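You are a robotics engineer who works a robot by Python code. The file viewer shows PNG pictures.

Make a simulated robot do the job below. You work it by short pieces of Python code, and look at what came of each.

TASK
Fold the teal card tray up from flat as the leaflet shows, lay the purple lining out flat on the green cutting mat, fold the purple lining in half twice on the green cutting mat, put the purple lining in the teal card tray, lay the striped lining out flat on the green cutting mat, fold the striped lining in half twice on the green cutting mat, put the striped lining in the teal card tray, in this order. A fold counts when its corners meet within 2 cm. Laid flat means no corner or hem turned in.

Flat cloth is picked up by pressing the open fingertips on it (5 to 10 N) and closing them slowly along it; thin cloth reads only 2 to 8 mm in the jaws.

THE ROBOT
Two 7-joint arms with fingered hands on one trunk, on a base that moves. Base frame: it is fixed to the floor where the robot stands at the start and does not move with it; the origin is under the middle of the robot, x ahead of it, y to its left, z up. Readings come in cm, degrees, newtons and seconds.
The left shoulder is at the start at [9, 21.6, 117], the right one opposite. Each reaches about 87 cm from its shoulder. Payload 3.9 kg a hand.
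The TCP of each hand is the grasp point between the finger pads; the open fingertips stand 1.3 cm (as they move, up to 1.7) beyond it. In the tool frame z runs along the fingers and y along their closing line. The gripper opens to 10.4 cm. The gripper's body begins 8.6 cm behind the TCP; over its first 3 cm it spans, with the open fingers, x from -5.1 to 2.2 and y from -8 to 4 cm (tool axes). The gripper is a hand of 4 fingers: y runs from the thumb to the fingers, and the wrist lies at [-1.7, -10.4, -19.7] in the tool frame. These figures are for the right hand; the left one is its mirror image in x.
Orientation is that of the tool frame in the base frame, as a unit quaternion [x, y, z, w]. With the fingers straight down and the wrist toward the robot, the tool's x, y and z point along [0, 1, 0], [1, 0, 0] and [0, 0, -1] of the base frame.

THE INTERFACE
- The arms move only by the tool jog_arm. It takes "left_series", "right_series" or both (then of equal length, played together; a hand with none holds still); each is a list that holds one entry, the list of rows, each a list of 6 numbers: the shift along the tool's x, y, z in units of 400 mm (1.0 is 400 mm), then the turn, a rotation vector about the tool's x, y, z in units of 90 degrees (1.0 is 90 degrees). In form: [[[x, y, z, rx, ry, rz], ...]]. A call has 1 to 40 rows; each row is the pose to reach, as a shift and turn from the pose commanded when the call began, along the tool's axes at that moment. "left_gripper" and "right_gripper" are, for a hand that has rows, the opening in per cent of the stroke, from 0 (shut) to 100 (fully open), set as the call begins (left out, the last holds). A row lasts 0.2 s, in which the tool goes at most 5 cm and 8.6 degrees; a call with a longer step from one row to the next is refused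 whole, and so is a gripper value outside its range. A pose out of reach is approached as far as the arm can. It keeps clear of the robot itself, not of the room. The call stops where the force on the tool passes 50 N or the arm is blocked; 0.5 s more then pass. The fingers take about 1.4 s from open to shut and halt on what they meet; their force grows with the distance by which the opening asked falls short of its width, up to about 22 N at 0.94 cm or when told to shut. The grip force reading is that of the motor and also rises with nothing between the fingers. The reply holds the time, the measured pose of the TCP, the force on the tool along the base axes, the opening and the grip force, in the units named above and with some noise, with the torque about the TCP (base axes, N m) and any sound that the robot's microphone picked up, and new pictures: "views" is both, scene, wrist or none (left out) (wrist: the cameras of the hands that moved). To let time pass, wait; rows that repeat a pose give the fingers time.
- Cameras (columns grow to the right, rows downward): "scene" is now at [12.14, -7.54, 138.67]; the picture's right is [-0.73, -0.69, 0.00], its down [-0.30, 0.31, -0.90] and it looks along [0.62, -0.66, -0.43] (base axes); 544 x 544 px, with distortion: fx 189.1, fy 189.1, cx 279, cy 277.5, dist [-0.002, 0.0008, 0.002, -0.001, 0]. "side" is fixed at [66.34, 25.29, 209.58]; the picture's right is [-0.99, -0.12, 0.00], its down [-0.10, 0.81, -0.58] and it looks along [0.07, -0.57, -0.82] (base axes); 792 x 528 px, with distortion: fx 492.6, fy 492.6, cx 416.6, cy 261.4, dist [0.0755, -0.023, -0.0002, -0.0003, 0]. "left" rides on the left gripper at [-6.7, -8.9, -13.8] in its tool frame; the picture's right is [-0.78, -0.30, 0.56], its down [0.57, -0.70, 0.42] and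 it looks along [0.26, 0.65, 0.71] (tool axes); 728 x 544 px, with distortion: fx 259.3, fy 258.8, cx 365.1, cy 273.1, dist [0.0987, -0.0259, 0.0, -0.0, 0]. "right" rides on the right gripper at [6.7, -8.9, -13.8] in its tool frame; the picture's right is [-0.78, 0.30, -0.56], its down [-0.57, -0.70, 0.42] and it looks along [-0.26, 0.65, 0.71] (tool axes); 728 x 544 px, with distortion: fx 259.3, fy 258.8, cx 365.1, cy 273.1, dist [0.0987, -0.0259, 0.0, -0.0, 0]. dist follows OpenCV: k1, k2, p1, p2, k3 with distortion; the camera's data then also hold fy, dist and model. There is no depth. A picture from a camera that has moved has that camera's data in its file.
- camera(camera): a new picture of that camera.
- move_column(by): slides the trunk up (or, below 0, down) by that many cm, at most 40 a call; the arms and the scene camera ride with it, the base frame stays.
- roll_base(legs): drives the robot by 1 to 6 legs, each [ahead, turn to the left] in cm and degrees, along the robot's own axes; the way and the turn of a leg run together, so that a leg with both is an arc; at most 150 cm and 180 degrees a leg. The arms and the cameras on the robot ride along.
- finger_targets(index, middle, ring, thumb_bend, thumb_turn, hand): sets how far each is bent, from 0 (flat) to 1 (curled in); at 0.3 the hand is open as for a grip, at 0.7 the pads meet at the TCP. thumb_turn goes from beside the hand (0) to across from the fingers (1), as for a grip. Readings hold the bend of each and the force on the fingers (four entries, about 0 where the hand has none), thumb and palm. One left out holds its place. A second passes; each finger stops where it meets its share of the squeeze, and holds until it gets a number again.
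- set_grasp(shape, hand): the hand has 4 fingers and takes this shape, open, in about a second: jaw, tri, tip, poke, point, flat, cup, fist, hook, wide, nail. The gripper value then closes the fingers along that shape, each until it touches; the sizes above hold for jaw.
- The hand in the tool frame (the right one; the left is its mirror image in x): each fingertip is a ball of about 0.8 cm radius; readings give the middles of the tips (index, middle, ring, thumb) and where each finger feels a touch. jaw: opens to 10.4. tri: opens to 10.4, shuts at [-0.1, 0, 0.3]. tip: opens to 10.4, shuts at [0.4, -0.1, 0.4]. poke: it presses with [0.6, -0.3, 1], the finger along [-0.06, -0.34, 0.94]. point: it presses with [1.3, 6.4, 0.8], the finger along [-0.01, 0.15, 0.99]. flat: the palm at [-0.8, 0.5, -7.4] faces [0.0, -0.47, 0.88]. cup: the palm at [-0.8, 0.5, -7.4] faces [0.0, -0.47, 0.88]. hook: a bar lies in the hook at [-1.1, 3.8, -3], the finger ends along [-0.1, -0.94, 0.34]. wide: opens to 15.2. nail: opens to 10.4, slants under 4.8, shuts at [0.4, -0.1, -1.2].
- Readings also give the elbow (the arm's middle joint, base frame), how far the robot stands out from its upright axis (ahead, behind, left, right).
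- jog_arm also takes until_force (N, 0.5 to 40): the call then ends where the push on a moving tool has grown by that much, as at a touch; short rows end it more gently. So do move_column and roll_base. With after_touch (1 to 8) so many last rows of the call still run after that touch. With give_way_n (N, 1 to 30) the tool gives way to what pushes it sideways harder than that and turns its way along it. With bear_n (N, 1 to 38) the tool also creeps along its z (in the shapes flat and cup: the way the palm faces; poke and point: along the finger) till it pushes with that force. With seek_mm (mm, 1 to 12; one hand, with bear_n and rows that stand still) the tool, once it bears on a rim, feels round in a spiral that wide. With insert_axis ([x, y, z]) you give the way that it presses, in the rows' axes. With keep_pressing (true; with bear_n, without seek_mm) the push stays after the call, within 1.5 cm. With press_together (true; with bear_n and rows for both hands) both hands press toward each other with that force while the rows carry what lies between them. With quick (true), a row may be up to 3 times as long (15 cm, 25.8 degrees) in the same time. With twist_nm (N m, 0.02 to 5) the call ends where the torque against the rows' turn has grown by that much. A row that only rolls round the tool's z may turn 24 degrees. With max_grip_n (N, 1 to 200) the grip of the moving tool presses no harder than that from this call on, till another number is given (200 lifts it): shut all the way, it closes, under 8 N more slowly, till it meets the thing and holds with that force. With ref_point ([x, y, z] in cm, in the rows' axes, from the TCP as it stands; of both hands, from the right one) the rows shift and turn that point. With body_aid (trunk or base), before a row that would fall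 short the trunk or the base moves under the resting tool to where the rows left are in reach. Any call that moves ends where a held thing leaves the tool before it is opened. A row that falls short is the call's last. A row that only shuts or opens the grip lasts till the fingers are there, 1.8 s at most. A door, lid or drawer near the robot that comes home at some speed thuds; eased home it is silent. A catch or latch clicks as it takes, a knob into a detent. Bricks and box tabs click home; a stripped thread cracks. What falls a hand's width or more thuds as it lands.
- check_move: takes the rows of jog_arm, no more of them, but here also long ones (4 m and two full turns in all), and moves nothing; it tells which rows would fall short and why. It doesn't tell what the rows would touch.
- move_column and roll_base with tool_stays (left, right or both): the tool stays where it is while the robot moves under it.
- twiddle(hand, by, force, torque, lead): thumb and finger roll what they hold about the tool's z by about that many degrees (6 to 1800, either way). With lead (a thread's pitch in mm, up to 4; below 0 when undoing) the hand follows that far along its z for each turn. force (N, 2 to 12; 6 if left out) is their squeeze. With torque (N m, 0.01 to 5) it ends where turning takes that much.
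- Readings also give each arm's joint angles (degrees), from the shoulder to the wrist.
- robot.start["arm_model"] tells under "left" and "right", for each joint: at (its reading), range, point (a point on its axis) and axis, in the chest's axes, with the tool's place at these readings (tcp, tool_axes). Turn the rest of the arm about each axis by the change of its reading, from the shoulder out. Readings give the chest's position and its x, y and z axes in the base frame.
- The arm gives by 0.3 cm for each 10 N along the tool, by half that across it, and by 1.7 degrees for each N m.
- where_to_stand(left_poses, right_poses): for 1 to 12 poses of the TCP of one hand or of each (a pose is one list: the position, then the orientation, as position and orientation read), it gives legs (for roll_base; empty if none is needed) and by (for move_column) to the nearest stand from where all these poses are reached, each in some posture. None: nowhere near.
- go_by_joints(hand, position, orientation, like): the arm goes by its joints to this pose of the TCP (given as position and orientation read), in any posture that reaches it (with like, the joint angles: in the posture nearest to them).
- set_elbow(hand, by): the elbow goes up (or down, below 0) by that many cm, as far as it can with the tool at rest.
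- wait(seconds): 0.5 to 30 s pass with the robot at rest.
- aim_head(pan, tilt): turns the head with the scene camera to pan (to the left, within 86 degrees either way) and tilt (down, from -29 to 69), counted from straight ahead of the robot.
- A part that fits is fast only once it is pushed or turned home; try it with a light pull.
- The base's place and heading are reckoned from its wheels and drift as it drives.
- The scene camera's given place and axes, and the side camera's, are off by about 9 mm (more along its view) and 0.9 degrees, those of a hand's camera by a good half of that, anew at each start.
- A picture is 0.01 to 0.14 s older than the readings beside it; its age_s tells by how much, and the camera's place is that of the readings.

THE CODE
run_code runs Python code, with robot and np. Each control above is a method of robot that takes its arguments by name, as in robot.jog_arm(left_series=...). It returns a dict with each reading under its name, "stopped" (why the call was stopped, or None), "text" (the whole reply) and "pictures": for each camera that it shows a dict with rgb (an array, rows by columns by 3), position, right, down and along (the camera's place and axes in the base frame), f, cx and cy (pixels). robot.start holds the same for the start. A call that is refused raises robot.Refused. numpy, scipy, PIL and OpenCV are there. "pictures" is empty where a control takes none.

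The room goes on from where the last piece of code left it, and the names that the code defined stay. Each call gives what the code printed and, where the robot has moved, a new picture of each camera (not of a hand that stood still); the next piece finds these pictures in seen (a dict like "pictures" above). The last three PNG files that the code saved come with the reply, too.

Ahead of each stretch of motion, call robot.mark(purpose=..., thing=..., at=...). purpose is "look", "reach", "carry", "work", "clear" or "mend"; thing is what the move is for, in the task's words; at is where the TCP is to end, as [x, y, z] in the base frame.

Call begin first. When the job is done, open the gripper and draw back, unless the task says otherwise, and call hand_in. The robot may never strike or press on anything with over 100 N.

Request:
begin()

```text
The code runs in /workdir/runs/start0.
time_s: 0.0
left_position: [60.53, -2.14, 112.5]
left_orientation: [0.707, 0.707, 0.0, 0.0]
left_contact_force: [-0.2, 0.0, -0.3]
left_wrist_torque: [-0.03, 0.02, 0.01]
left_opening: 10.37
left_grip_force: 0.1
left_shape: jaw
left_bend: [0.3, 0.3, 0.3, 0.3, 0.98]
left_finger forces: [0.0, 0.1, 0.1, 0.1, 0.0, 0.1]
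left_fingertips: [[-1.23, 5.9, 0.29], [1.11, 5.98, 0.43], [3.46, 6.09, 0.07], [0.02, -6.06, 0.11]]
left_joint angles: [98.7, 43.3, -63.9, 79.9, -108.7, 86.3, -123.1]
left_elbow: [35.59, 29.82, 125.09]
right_position: [33.91, -51.75, 99.37]
right_orientation: [0.707, 0.707, 0.001, -0.001]
right_contact_force: [0.2, 0.3, 0.1]
right_wrist_torque: [0.0, -0.01, -0.03]
right_opening: 10.36
right_grip_force: 0.1
right_shape: jaw
right_bend: [0.3, 0.3, 0.3, 0.3, 0.98]
right_finger forces: [0.0, 0.0, 0.0, 0.0, 0.0, 0.1]
right_fingertips: [[1.15, 5.89, 0.34], [-1.03, 6.04, 0.42], [-3.44, 5.96, -0.05], [0.03, -6.02, 0.09]]
right_joint angles: [-44.7, 57.9, 60.5, 111.2, -91.8, 75.1, 162.5]
right_elbow: [-7.42, -46.62, 106.45]
trunk travel left (down, up): [-60.0, 34.0]
robot x, y, heading: [-0.03, -0.41, -0.0]
stands out: [68.3, 23.7, 36.9, 63.8]
chest position: [-0.07, -0.03, 114.75]
chest axes: [[1.0, 0.0, -0.0001], [0.0, 1.0, 0.0002], [0.0001, -0.0002, 1.0]]
head pan, tilt: [-46.5, 25.5]
at 0 s; pictures: scene, right, left, side
```

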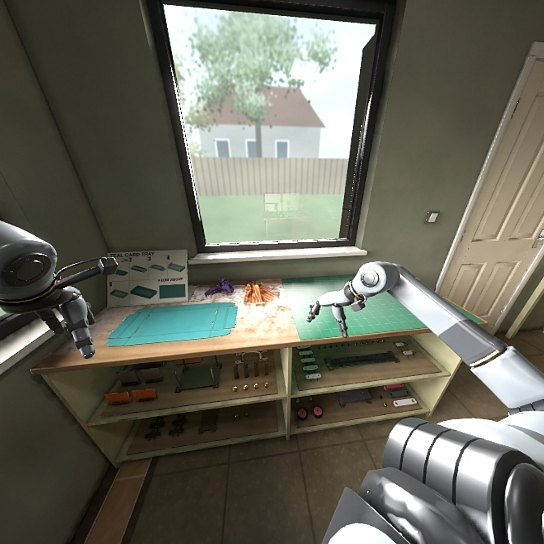

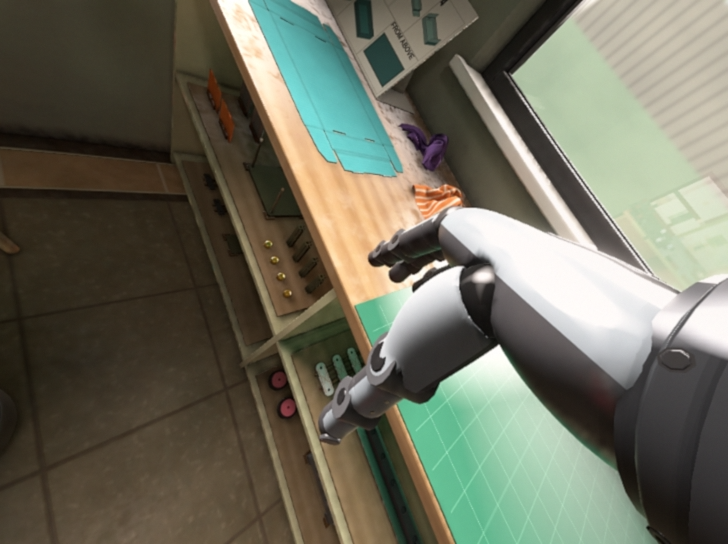

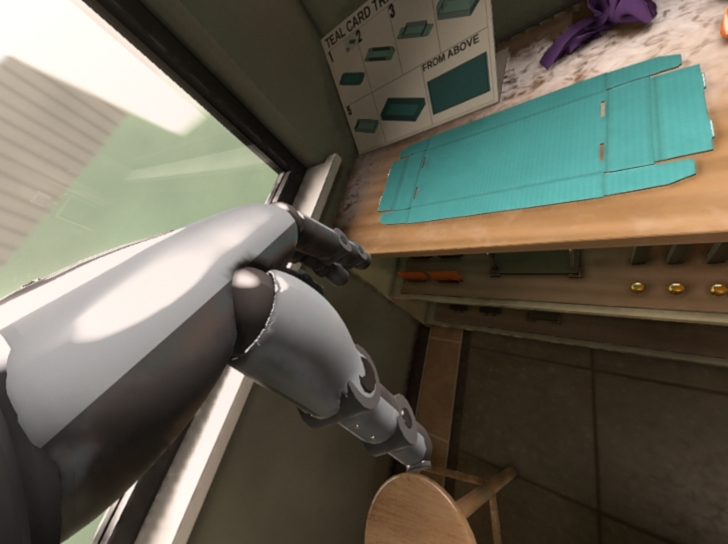

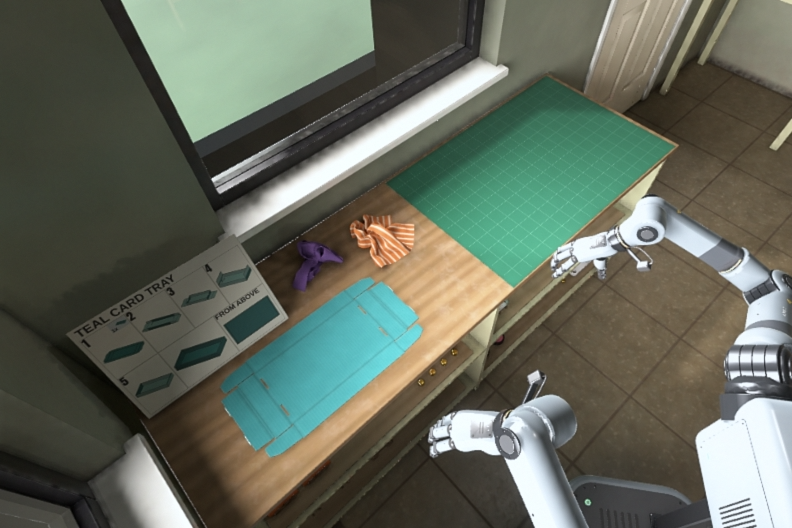

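```python
import numpy as np, cv2
from PIL import Image
print(robot.start.keys())
for k,v in robot.start['pictures'].items():
    print(k,{a:(b if a!='rgb' else b.shape) for a,b in v.items()})
print(robot.start['arm_model'])
print(robot.start['text'])
P=robot.start['pictures']
im=Image.fromarray(P['side']['rgb'])
im.crop((50,220,310,430)).resize((1300,1050),Image.LANCZOS).save('a.png')
im.crop((200,260,440,470)).resize((1200,1050),Image.LANCZOS).save('b.png')
Image.fromarray(P['left']['rgb']).crop((300,0,728,240)).resize((1498,840),Image.LANCZOS).save('c.png')
```

```text
dict_keys(['stopped', 'text', 'time_s', 'left_position', 'left_orientation', 'left_contact_force', 'left_wrist_torque', 'left_opening', 'left_grip_force', 'left_shape', 'left_bend', 'left_finger forces', 'left_fingertips', 'left_joint angles', 'left_elbow', 'right_position', 'right_orientation', 'right_contact_force', 'right_wrist_torque', 'right_opening', 'right_grip_force', 'right_shape', 'right_bend', 'right_finger forces', 'right_fingertips', 'right_joint angles', 'right_elbow', 'trunk travel left (down, up)', 'robot x, y, heading', 'stands out', 'chest position', 'chest axes', 'head pan, tilt', 'pictures', 'arm_model'])
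scene {'position': array([ 12.14,  -7.54, 138.67]), 'right': array([-0.7256, -0.6881,  0.    ]), 'down': array([-0.2959,  0.3121, -0.9028]), 'along': array([ 0.6212, -0.6551, -0.4301]), 'f': 189.1, 'cx': 279.0, 'cy': 277.5, 'fy': 189.1, 'dist': array([-0.002 ,  0.0008,  0.002 , -0.001 ,  0.    ]), 'model': 'radial', 'age_s': 0.125, 'rgb': (544, 544, 3)}
right {'position': array([ 24.97, -45.06, 113.26]), 'right': array([ 0.2969, -0.7759,  0.5566]), 'down': array([-0.7021, -0.5724, -0.4237]), 'along': array([ 0.6474, -0.265 , -0.7147]), 'f': 259.3, 'cx': 365.1, 'cy': 273.1, 'fy': 258.8, 'dist': array([ 0.0987, -0.0259,  0.    , -0.    ,  0.    ]), 'model': 'radial', 'age_s': 0.114, 'rgb': (544, 728, 3)}
left {'position': array([ 51.61,  -8.94, 126.25]), 'right': array([-0.2951, -0.7758, -0.5578]), 'down': array([-0.7016,  0.5723, -0.4248]), 'along': array([ 0.6487,  0.2659, -0.7132]), 'f': 259.3, 'cx': 365.1, 'cy': 273.1, 'fy': 258.8, 'dist': array([ 0.0987, -0.0259,  0.    , -0.    ,  0.    ]), 'model': 'radial', 'age_s': 0.128, 'rgb': (544, 728, 3)}
side {'position': array([ 66.34,  25.29, 209.58]), 'right': array([-0.9928, -0.1201,  0.    ]), 'down': array([-0.0981,  0.8107, -0.5771]), 'along': array([ 0.0693, -0.573 , -0.8167]), 'f': 492.6, 'cx': 416.6, 'cy': 261.4, 'fy': 492.6, 'dist': array([ 0.0755, -0.023 , -0.0002, -0.0003,  0.    ]), 'model': 'radial', 'age_s': 0.121, 'rgb': (528, 792, 3)}
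{'left': {'at': [98.7, 43.27, -63.9, 79.92, -108.74, 86.26, -123.08], 'range': [[-66.0, 170.0], [-23.0, 147.0], [-147.0, 147.0], [2.0, 144.0], [-164.0, 164.0], [-115.0, 115.0], [-172.0, 172.0]], 'point': [[6.98, 15.37, 0.01], [9.01, 21.62, 2.26], [16.72, 24.92, 4.52], [35.65, 29.88, 10.47], [43.26, 22.35, 14.13], [50.13, -0.39, 17.42], [53.44, -0.39, 13.03]], 'axis': [[0.0, -0.9554, -0.2954], [-0.1514, -0.292, 0.9444], [-0.8878, -0.3799, -0.2598], [0.3272, -0.1239, -0.9368], [-0.4741, 0.836, -0.2762], [0.669, 0.546, 0.5044], [-0.6022, 0.0003, 0.7983]], 'slides': [False, False, False, False, False, False, False], 'tcp': [60.58, -2.07, -2.23], 'tool_axes': [[0.0001, 1.0, -0.0003], [1.0, -0.0001, 0.0005], [0.0005, -0.0003, -1.0]]}, 'right': {'at': [-44.69, 57.87, 60.54, 111.15, -91.85, 75.14, 162.49], 'range': [[-66.0, 170.0], [-23.0, 147.0], [-147.0, 147.0], [2.0, 144.0], [-164.0, 164.0], [-115.0, 115.0], [-172.0, 172.0]], 'point': [[6.98, -15.34, 0.01], [5.54, -22.11, 0.58], [0.91, -28.9, -2.22], [-7.65, -46.55, -8.0], [1.39, -52.55, -4.81], [23.51, -53.41, 4.41], [26.82, -53.41, 0.02]], 'axis': [[0.0, -0.9553, 0.2957], [-0.711, 0.2079, 0.6717], [-0.5333, -0.7821, -0.3224], [-0.3937, -0.1079, 0.9129], [0.8907, -0.2902, 0.3498], [0.2398, 0.9538, 0.1808], [0.6017, 0.0002, -0.7987]], 'slides': [False, False, False, False, False, False, False], 'tcp': [33.95, -51.73, -15.25], 'tool_axes': [[-0.0005, 1.0, -0.0002], [1.0, 0.0005, -0.0001], [-0.0001, -0.0002, -1.0]]}}
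time_s: 0.0
left_position: [60.53, -2.14, 112.5]
left_orientation: [0.707, 0.707, 0.0, 0.0]
left_contact_force: [-0.2, 0.0, -0.3]
left_wrist_torque: [-0.03, 0.02, 0.01]
left_opening: 10.37
left_grip_force: 0.1
left_shape: jaw
left_bend: [0.3, 0.3, 0.3, 0.3, 0.98]
left_finger forces: [0.0, 0.1, 0.1, 0.1, 0.0, 0.1]
left_fingertips: [[-1.23, 5.9, 0.29], [1.11, 5.98, 0.43], [3.46, 6.09, 0.07], [0.02, -6.06, 0.11]]
left_joint angles: [98.7, 43.3, -63.9, 79.9, -108.7, 86.3, -123.1]
left_elbow: [35.59, 29.82, 125.09]
right_position: [33.91, -51.75, 99.37]
right_orientation: [0.707, 0.707, 0.001, -0.001]
right_contact_force: [0.2, 0.3, 0.1]
right_wrist_torque: [0.0, -0.01, -0.03]
right_opening: 10.36
right_grip_force: 0.1
right_shape: jaw
right_bend: [0.3, 0.3, 0.3, 0.3, 0.98]
right_finger forces: [0.0, 0.0, 0.0, 0.0, 0.0, 0.1]
right_fingertips: [[1.15, 5.89, 0.34], [-1.03, 6.04, 0.42], [-3.44, 5.96, -0.05], [0.03, -6.02, 0.09]]
right_joint angles: [-44.7, 57.9, 60.5, 111.2, -91.8, 75.1, 162.5]
right_elbow: [-7.42, -46.62, 106.45]
trunk travel left (down, up): [-60.0, 34.0]
robot x, y, heading: [-0.03, -0.41, -0.0]
stands out: [68.3, 23.7, 36.9, 63.8]
chest position: [-0.07, -0.03, 114.75]
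chest axes: [[1.0, 0.0, -0.0001], [0.0, 1.0, 0.0002], [0.0001, -0.0002, 1.0]]
head pan, tilt: [-46.5, 25.5]
at 0 s; pictures: a.png, b.png, c.png
```

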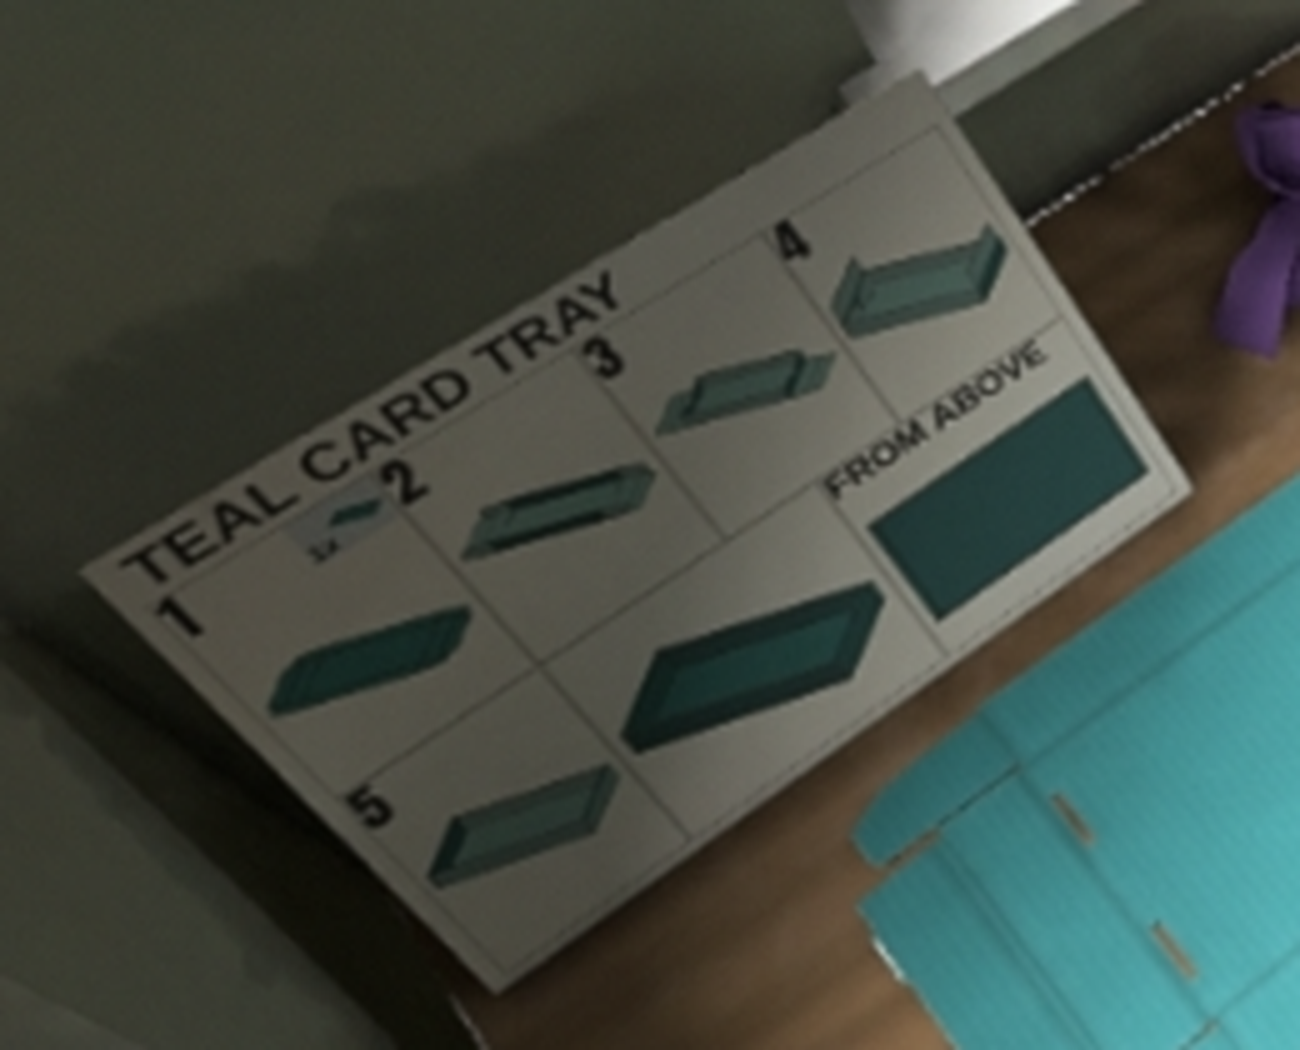

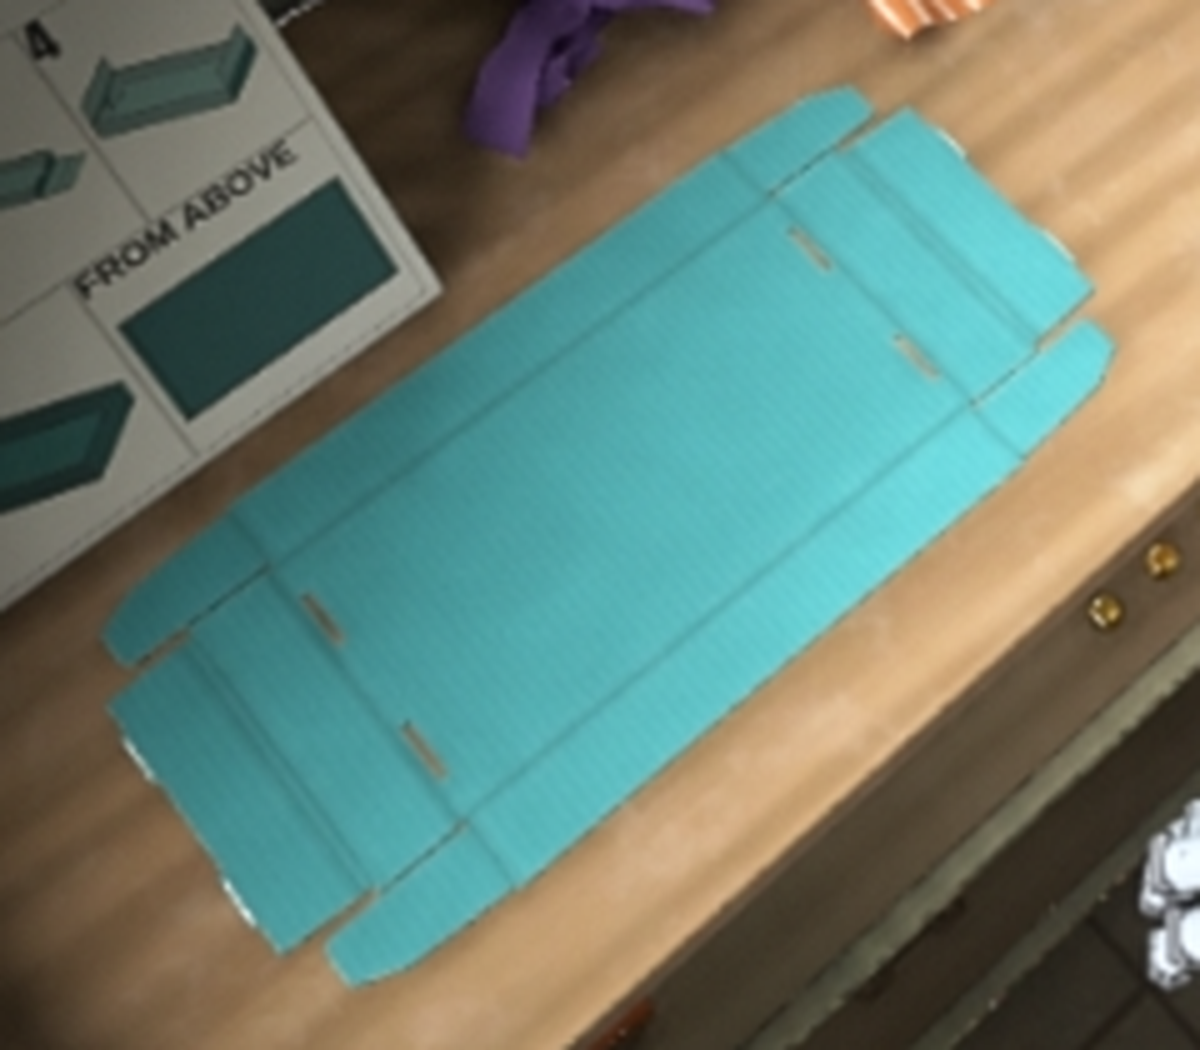

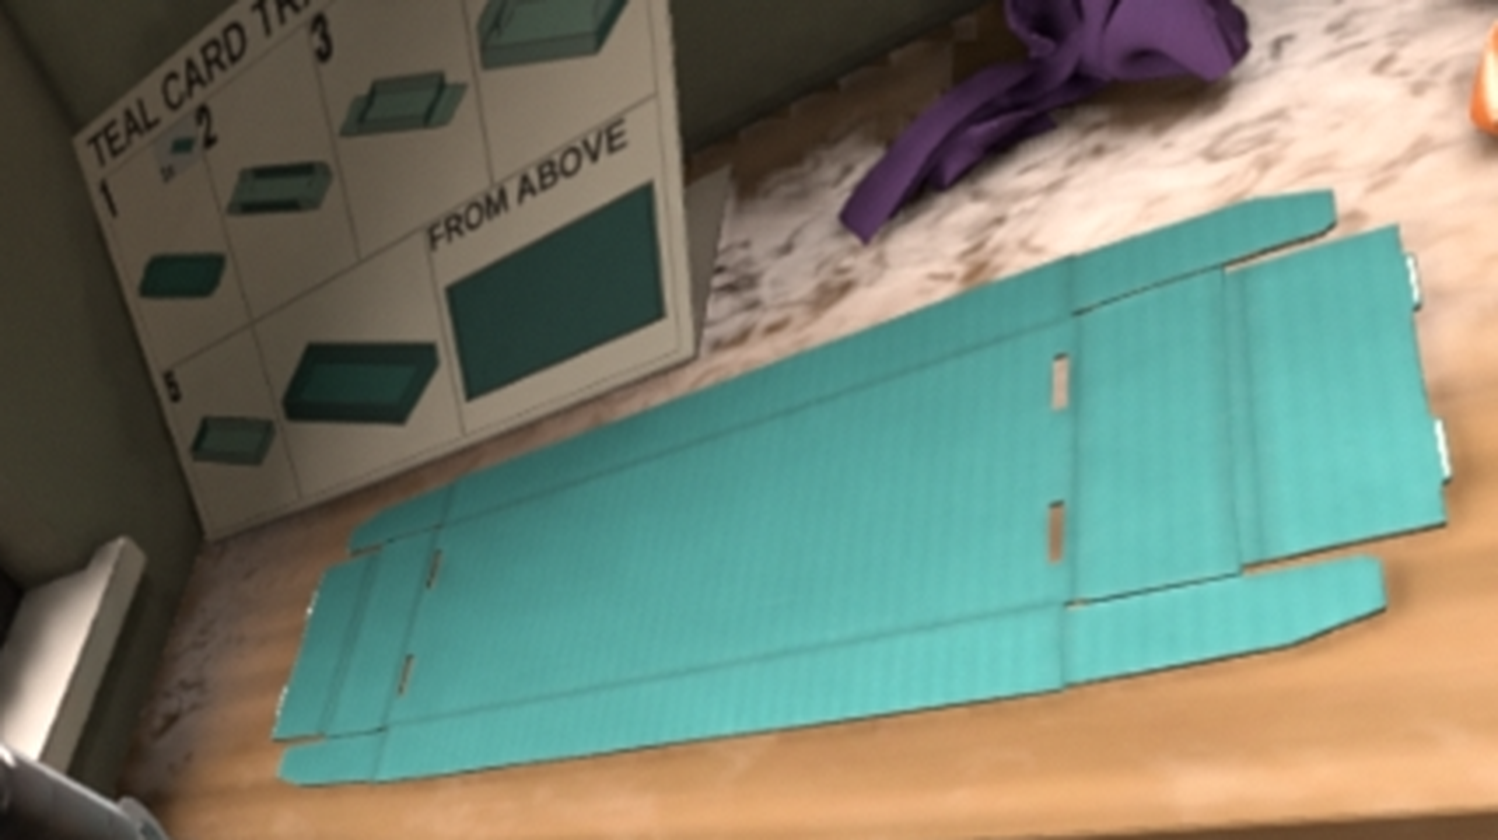

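```python
from scipy.spatial.transform import Rotation as Rot
np.set_printoptions(precision=2,suppress=True,linewidth=150)
def KK(c): return np.array([[c['f'],0,c['cx']],[0,c.get('fy',c['f']),c['cy']],[0,0,1.]])
def RC(c): return np.array([c['right'],c['down'],c['along']],float)
def ray(c,uv):
    n=cv2.undistortPointsIter(np.array([[uv]],float),KK(c),np.array(c['dist'],float),None,None,(cv2.TERM_CRITERIA_COUNT|cv2.TERM_CRITERIA_EPS,50,1e-9))[0,0]
    d=RC(c).T@np.array([n[0],n[1],1.]); return np.array(c['position'],float),d/np.linalg.norm(d)
def onz(c,uv,z):
    o,d=ray(c,uv); return o+d*(z-o[2])/d[2]
def proj(c,X):
    X=np.atleast_2d(np.array(X,float)); Y=(X-c['position'])@RC(c).T
    uv,_=cv2.projectPoints(Y,np.zeros(3),np.zeros(3),KK(c),np.array(c['dist'],float)); return uv[:,0]
def tri(obs):
    A=np.zeros((3,3));b=np.zeros(3);L=[]
    for c,uv in obs:
        o,d=ray(c,uv);M=np.eye(3)-np.outer(d,d);A+=M;b+=M@o;L.append((o,M))
    X=np.linalg.solve(A,b); return X,[round(float(np.linalg.norm(M@(X-o))),2) for o,M in L]
def crop(c,box,s,name):
    Image.fromarray(c['rgb']).crop(box).resize((int((box[2]-box[0])*s),int((box[3]-box[1])*s)),Image.LANCZOS).save(name)
S0=P['side'];L0=P['left'];R0=P['right'];C0=P['scene']
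def sb(u,v): return (200+u/5-0.5,260+v/5-0.5)
def lc(u,v): return (300+u/3.5-0.5,v/3.5-0.5)
pts={'base far-left':(sb(270,567),lc(440,524)),'base near-left':(sb(465,822),lc(386,731)),'base far-right':(sb(773,194),lc(1073,315)),'base near-right':(sb(973,405),lc(1068,602)),
'inner R far':(sb(911,108),lc(1396,225)),'inner R near':(sb(1095,290),lc(1445,523)),'inner L far':(sb(107,707),lc(326,566)),'inner L near':(sb(281,953),lc(273,739)),
'wall near R':(sb(1026,457),lc(1063,687)),'wall near L':(sb(519,888),lc(376,779)),'wall far R':(sb(722,153),lc(1073,255)),'wall far L':(sb(234,510),lc(447,487))}
for k,(a,b) in pts.items(): print(k,*tri([(S0,a),(L0,b)]))
crop(C0,(20,230,320,400),4,'a.png');crop(R0,(200,0,500,330),3,'b.png')
```

```text
base far-left [117.05 -22.2   80.4 ] [0.58, 0.58]
base near-left [102.77 -10.05  80.03] [0.61, 0.61]
base far-right [ 94.72 -48.82  80.24] [0.62, 0.62]
base near-right [ 80.45 -36.59  80.25] [0.34, 0.34]
inner R far [ 87.45 -56.26  80.11] [0.47, 0.47]
inner R near [ 74.45 -45.27  79.68] [0.28, 0.28]
inner L far [123.01 -13.89  80.4 ] [0.47, 0.47]
inner L near [109.99  -2.81  80.23] [0.58, 0.58]
wall near R [ 76.98 -33.65  80.16] [0.46, 0.46]
wall near L [99.21 -7.37 80.14] [0.36, 0.36]
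wall far R [ 98.42 -51.66  80.01] [0.44, 0.44]
wall far L [119.85 -24.69  80.76] [0.93, 0.93]
at 0 s; pictures: a.png, b.png
```

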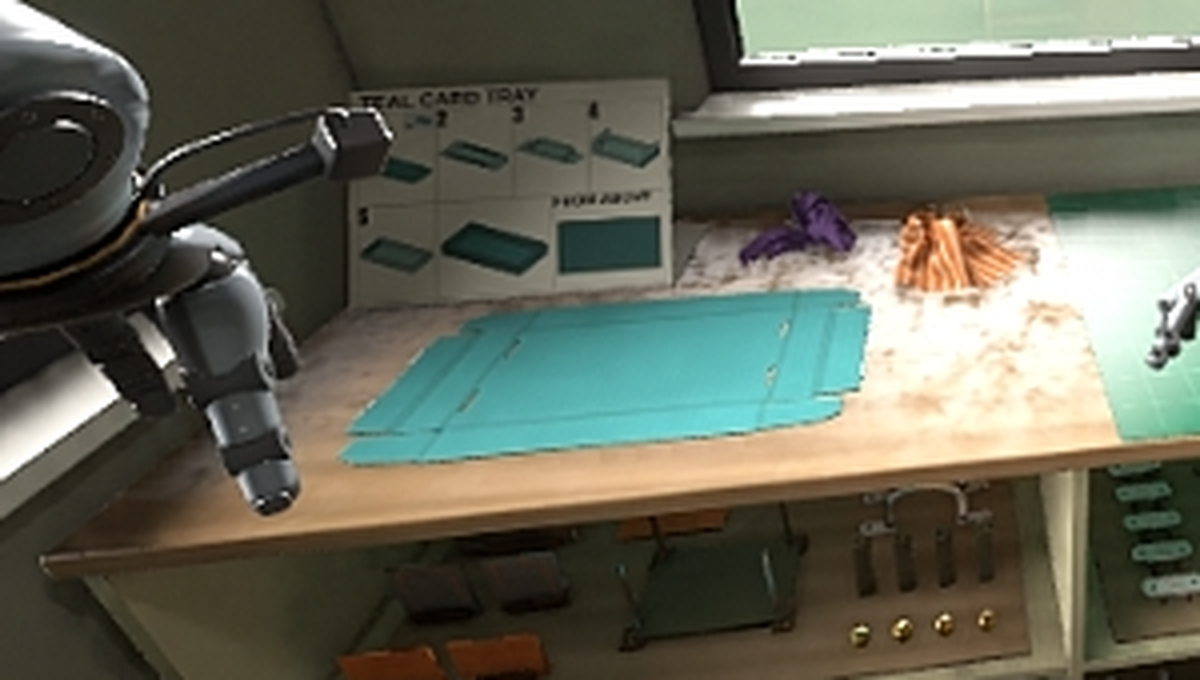

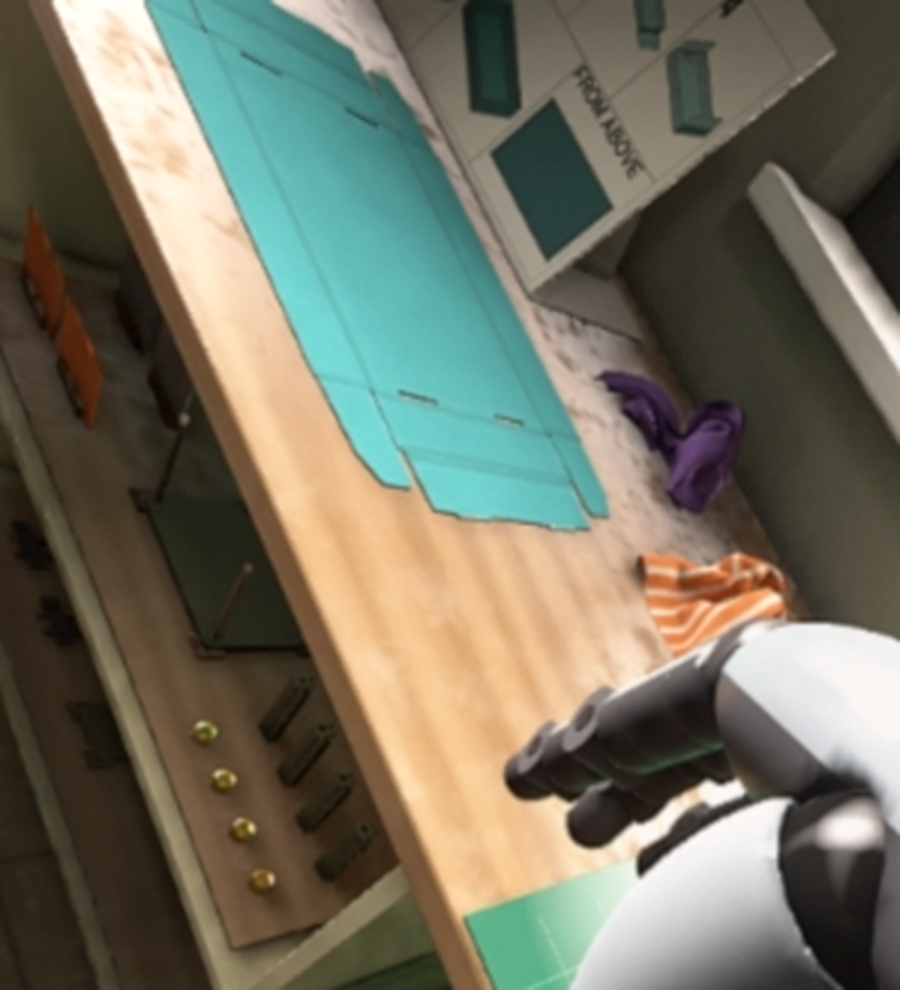

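```python
ZT=80.0
for k,uv in {'mat nearL':(514,287),'mat farL':(388,184),'mat farR':(547,77),'mat nearR':(674,146),'table farL':(144,421),'table front':(255,522),'table nearR':(678,146),'leafL':(149,417),'leafR':(288,318)}.items(): print(k,onz(S0,uv,ZT))
def ortho(c,O,ang,xr,yr,z,s=10):
    # picture: up = +u axis (angle ang), left = +v
    a=np.radians(ang);eu=np.array([np.cos(a),np.sin(a),0]);ev=np.array([-np.sin(a),np.cos(a),0])
    us=np.arange(xr[1],xr[0],-1/s);vs=np.arange(yr[1],yr[0],-1/s)
    U,V=np.meshgrid(us,vs,indexing='ij')
    X=np.array([O[0],O[1],z])+U[...,None]*eu+V[...,None]*ev
    Y=(X-c['position'])@RC(c).T
    x=Y[...,0]/Y[...,2];y=Y[...,1]/Y[...,2];r2=x*x+y*y;k1,k2,p1,p2,k3=c['dist']
    f=1+k1*r2+k2*r2*r2
    xd=x*f+2*p1*x*y+p2*(r2+2*x*x);yd=y*f+p1*(r2+2*y*y)+2*p2*x*y
    mx=(c['f']*xd+c['cx']).astype(np.float32);my=(c['fy']*yd+c['cy']).astype(np.float32)
    bad=(Y[...,2]<1)|(r2>4.2);mx[bad]=-10
    return cv2.remap(c['rgb'],mx,my,cv2.INTER_CUBIC)
def grid(img,xr,yr,s,step=10,alpha=0.35):
    img=img.copy();g=img.copy()
    for u in np.arange(np.ceil(xr[0]/step)*step,xr[1]+1e-6,step):
        r=int(round((xr[1]-u)*s));cv2.line(g,(0,r),(img.shape[1],r),(255,255,0),1)
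    for v in np.arange(np.ceil(yr[0]/step)*step,yr[1]+1e-6,step):
        r=int(round((yr[1]-v)*s));cv2.line(g,(r,0),(r,img.shape[0]),(255,255,0),1)
    img=cv2.addWeighted(g,alpha,img,1-alpha,0)
    for u in np.arange(np.ceil(xr[0]/step)*step,xr[1]+1e-6,step):
        r=int(round((xr[1]-u)*s));cv2.putText(img,'%g'%u,(2,r-2),0,0.45,(255,255,0),1)
    for v in np.arange(np.ceil(yr[0]/step)*step,yr[1]+1e-6,step):
        r=int(round((yr[1]-v)*s));cv2.putText(img,'%g'%v,(r+2,12),0,0.45,(255,255,0),1)
    return img
a=onz(S0,(255,522),ZT);b=onz(S0,(678,146),ZT);d=a-b;ANG=np.degrees(np.arctan2(d[1],d[0]))-90;print(ANG)
xr=(-20,145);yr=(-120,110)
Image.fromarray(grid(ortho(S0,(0,0),ANG,xr,yr,ZT,7),xr,yr,7)).save('a.png')
```

```text
mat nearL [ 46.21 -59.61  80.  ]
mat farL [ 91.71 -98.39  80.  ]
mat farR [  33.37 -168.61   80.  ]
mat nearR [ -12.48 -130.05   80.  ]
table farL [140.75  -7.43  80.  ]
table front [105.44  11.81  80.  ]
table nearR [ -13.92 -130.19   80.  ]
leafL [139.95  -8.53  80.  ]
leafR [112.69 -40.66  80.  ]
-40.05085351674672
at 0 s; pictures: a.png
```

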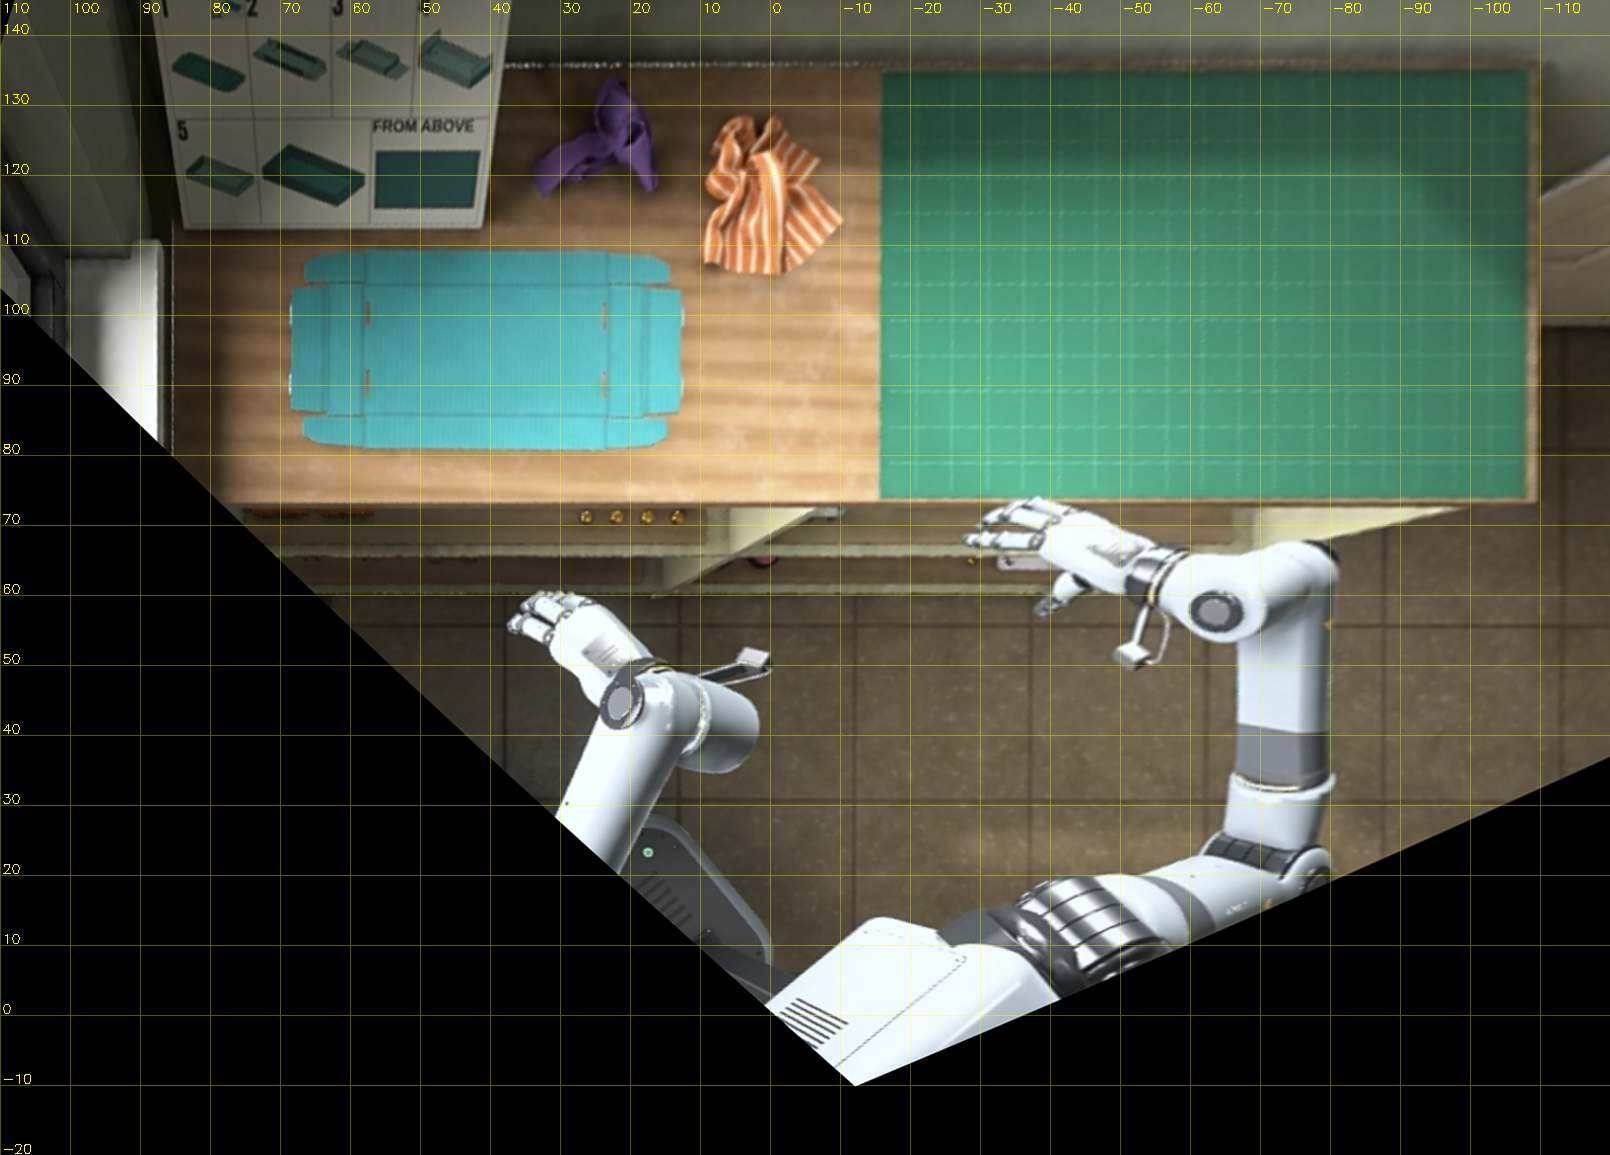

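```python
ANG=-40.05
def EU(): a=np.radians(ANG); return np.array([[np.cos(a),np.sin(a),0],[-np.sin(a),np.cos(a),0],[0,0,1.]])
def T(X): return np.array(X,float)@EU().T   # base -> table axes
def B(X): return np.array(X,float)@EU()     # table axes -> base
for z in (45,60,65):
    print('stool',z,[T(onz(L0,uv,z)) for uv in [(410,474),(366,535),(475,540),(445,490)]])
print('stool foot',T(onz(L0,(514,470),0)),'wall foot',T(onz(L0,(430,327),0)),T(onz(L0,(420,440),0)),T(onz(L0,(462,340),0)))
print('base',[T(onz(S0,uv,z)) for z in (20,30) for uv in [(572,480),(600,475),(680,492)]])
print([onz(S0,uv,z) for z in (20,30) for uv in [(572,480),(600,475),(680,492)]])
print('sill',tri([(S0,(137,434)),(L0,(335,153))])[0]@EU().T)
print('leaf top R',T(tri([(S0,(234,234)),(C0,(187,250))])[0]),'leaf top L',T(tri([(S0,(66,334)),(L0,(321,39))])[0]))
print('back sill',T(tri([(S0,(218,212)),(R0,(456,55))])[0]),T(tri([(S0,(508,69)),(C0,(367,252))])[0]))
crop(L0,(270,190,450,490),4,'a.png');crop(R0,(300,190,480,460),4,'b.png');crop(L0,(560,40,728,210),6,'c.png')
```

```text
stool 45 [array([23.51, 61.3 , 45.  ]), array([ 6.61, 70.4 , 45.  ]), array([18.91, 44.52, 45.  ]), array([24.32, 51.96, 45.  ])]
stool 60 [array([27.52, 54.85, 60.  ]), array([13.74, 62.27, 60.  ]), array([23.78, 41.17, 60.  ]), array([28.18, 47.23, 60.  ])]
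stool 65 [array([28.86, 52.7 , 65.  ]), array([16.12, 59.56, 65.  ]), array([25.4 , 40.05, 65.  ]), array([29.47, 45.66, 65.  ])]
stool foot [28.5  44.35  0.  ] wall foot [73.02 83.37  0.  ] [24.26 78.75  0.  ] [69.38 66.99  0.  ]
base [array([25.74, -4.97, 20.  ]), array([ 20.1 , -13.62,  20.  ]), array([ -1.31, -29.33,  20.  ]), array([26.2 , -1.44, 30.  ]), array([20.86, -9.63, 30.  ]), array([  0.58, -24.51,  30.  ])]
[array([ 16.5 , -20.36,  20.  ]), array([  6.62, -23.36,  20.  ]), array([-19.88, -21.61,  20.  ]), array([ 19.13, -17.96,  30.  ]), array([  9.77, -20.79,  30.  ]), array([-15.33, -19.13,  30.  ])]
sill [105.22  86.28  88.06]
leaf top R [126.15  42.4  106.45] leaf top L [126.53  84.14 106.44]
back sill [135.96  43.04 100.91] [131.57 -73.49  99.47]
at 0 s; pictures: a.png, b.png, c.png
```

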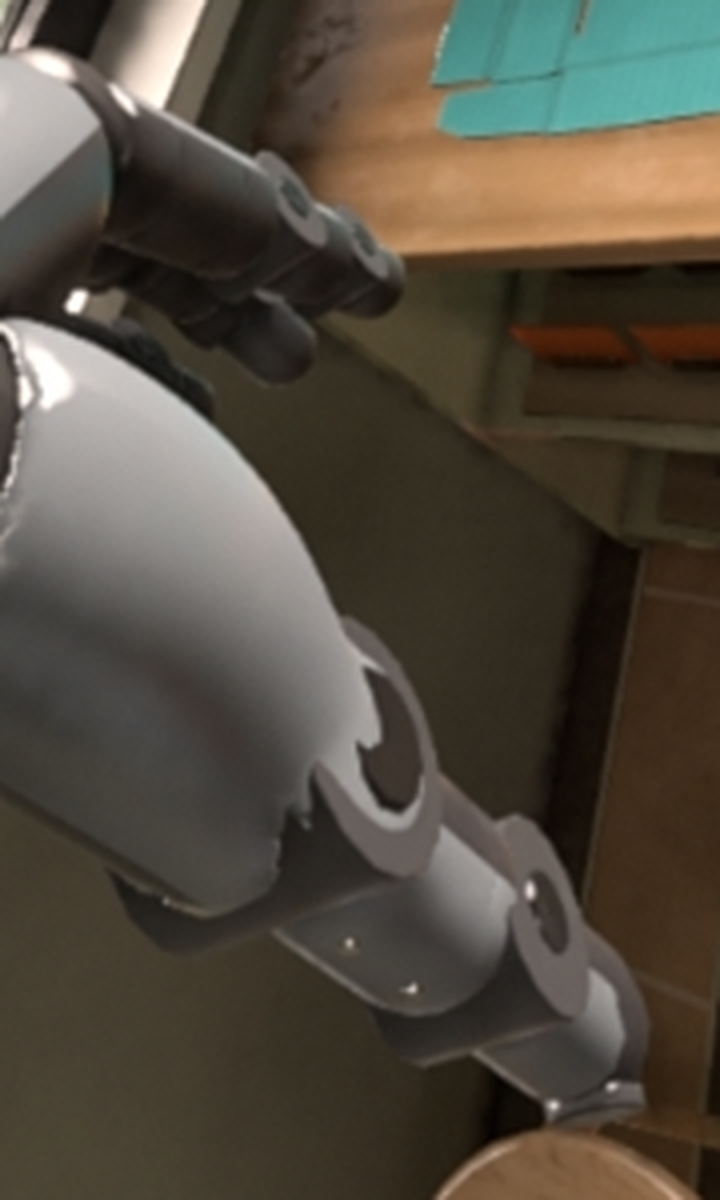

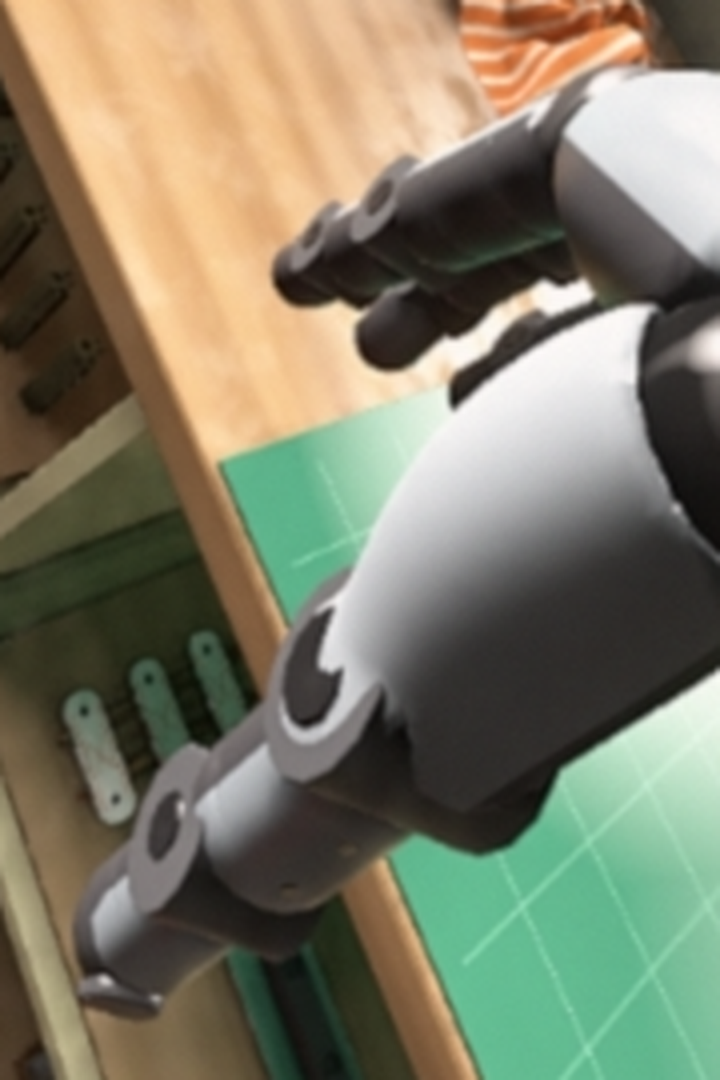

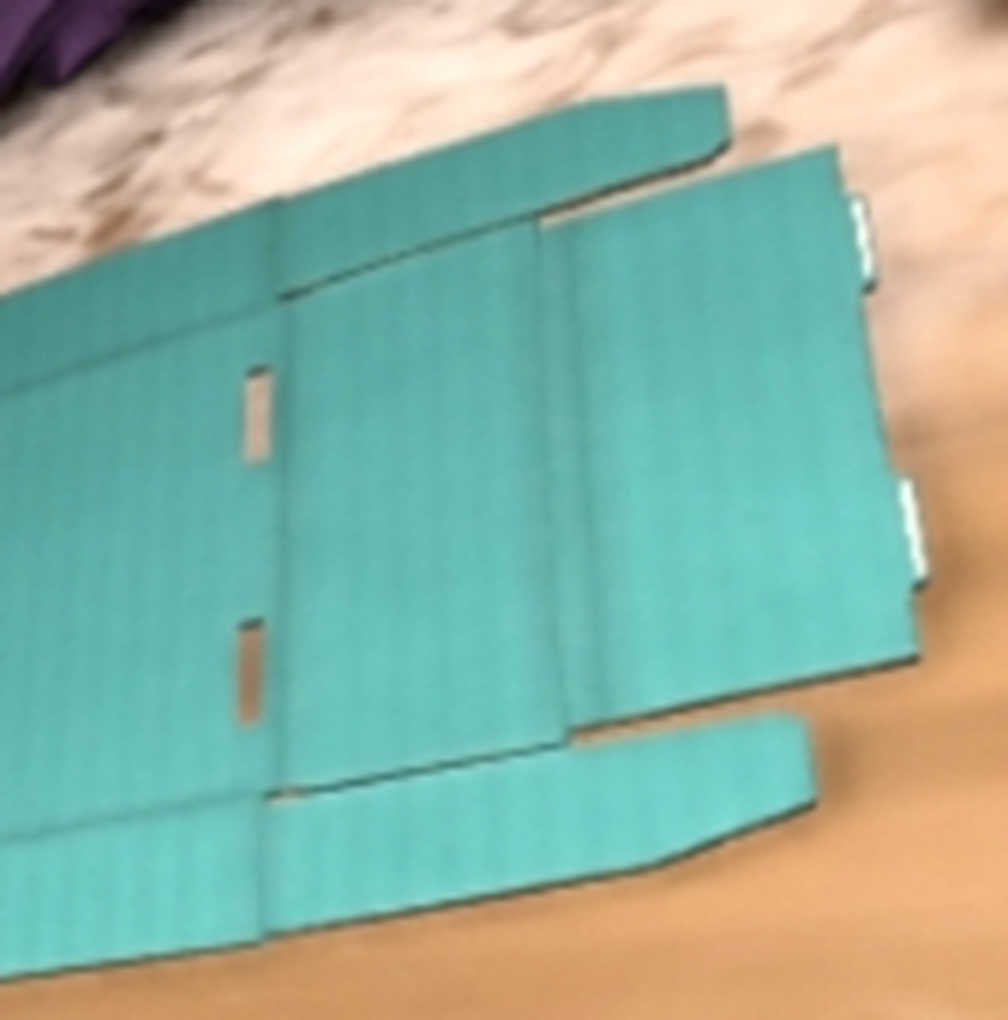

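```python
robot.mark(purpose="look",thing="stool and floor in front of the table",at=[60.5,-2.1,112.5])
r=robot.aim_head(pan=10,tilt=60)
C1=r['pictures']['scene'];print({a:b for a,b in C1.items() if a!='rgb'})
crop(C1,(0,0,544,544),2,'a.png')
xr=(-40,100);yr=(-60,100)
Image.fromarray(grid(ortho(C1,(0,0),ANG,xr,yr,0,6),xr,yr,6)).save('b.png')
```

```text
{'position': array([ 12.2 ,   1.25, 133.18]), 'right': array([ 0.17, -0.98, -0.  ]), 'down': array([-0.85, -0.15, -0.5 ]), 'along': array([ 0.49,  0.09, -0.87]), 'f': 189.1, 'cx': 279.0, 'cy': 277.5, 'fy': 189.1, 'dist': array([-0.,  0.,  0., -0.,  0.]), 'model': 'radial', 'age_s': 0.114}
at 2 s; pictures: scene, side, a.png, b.png
```

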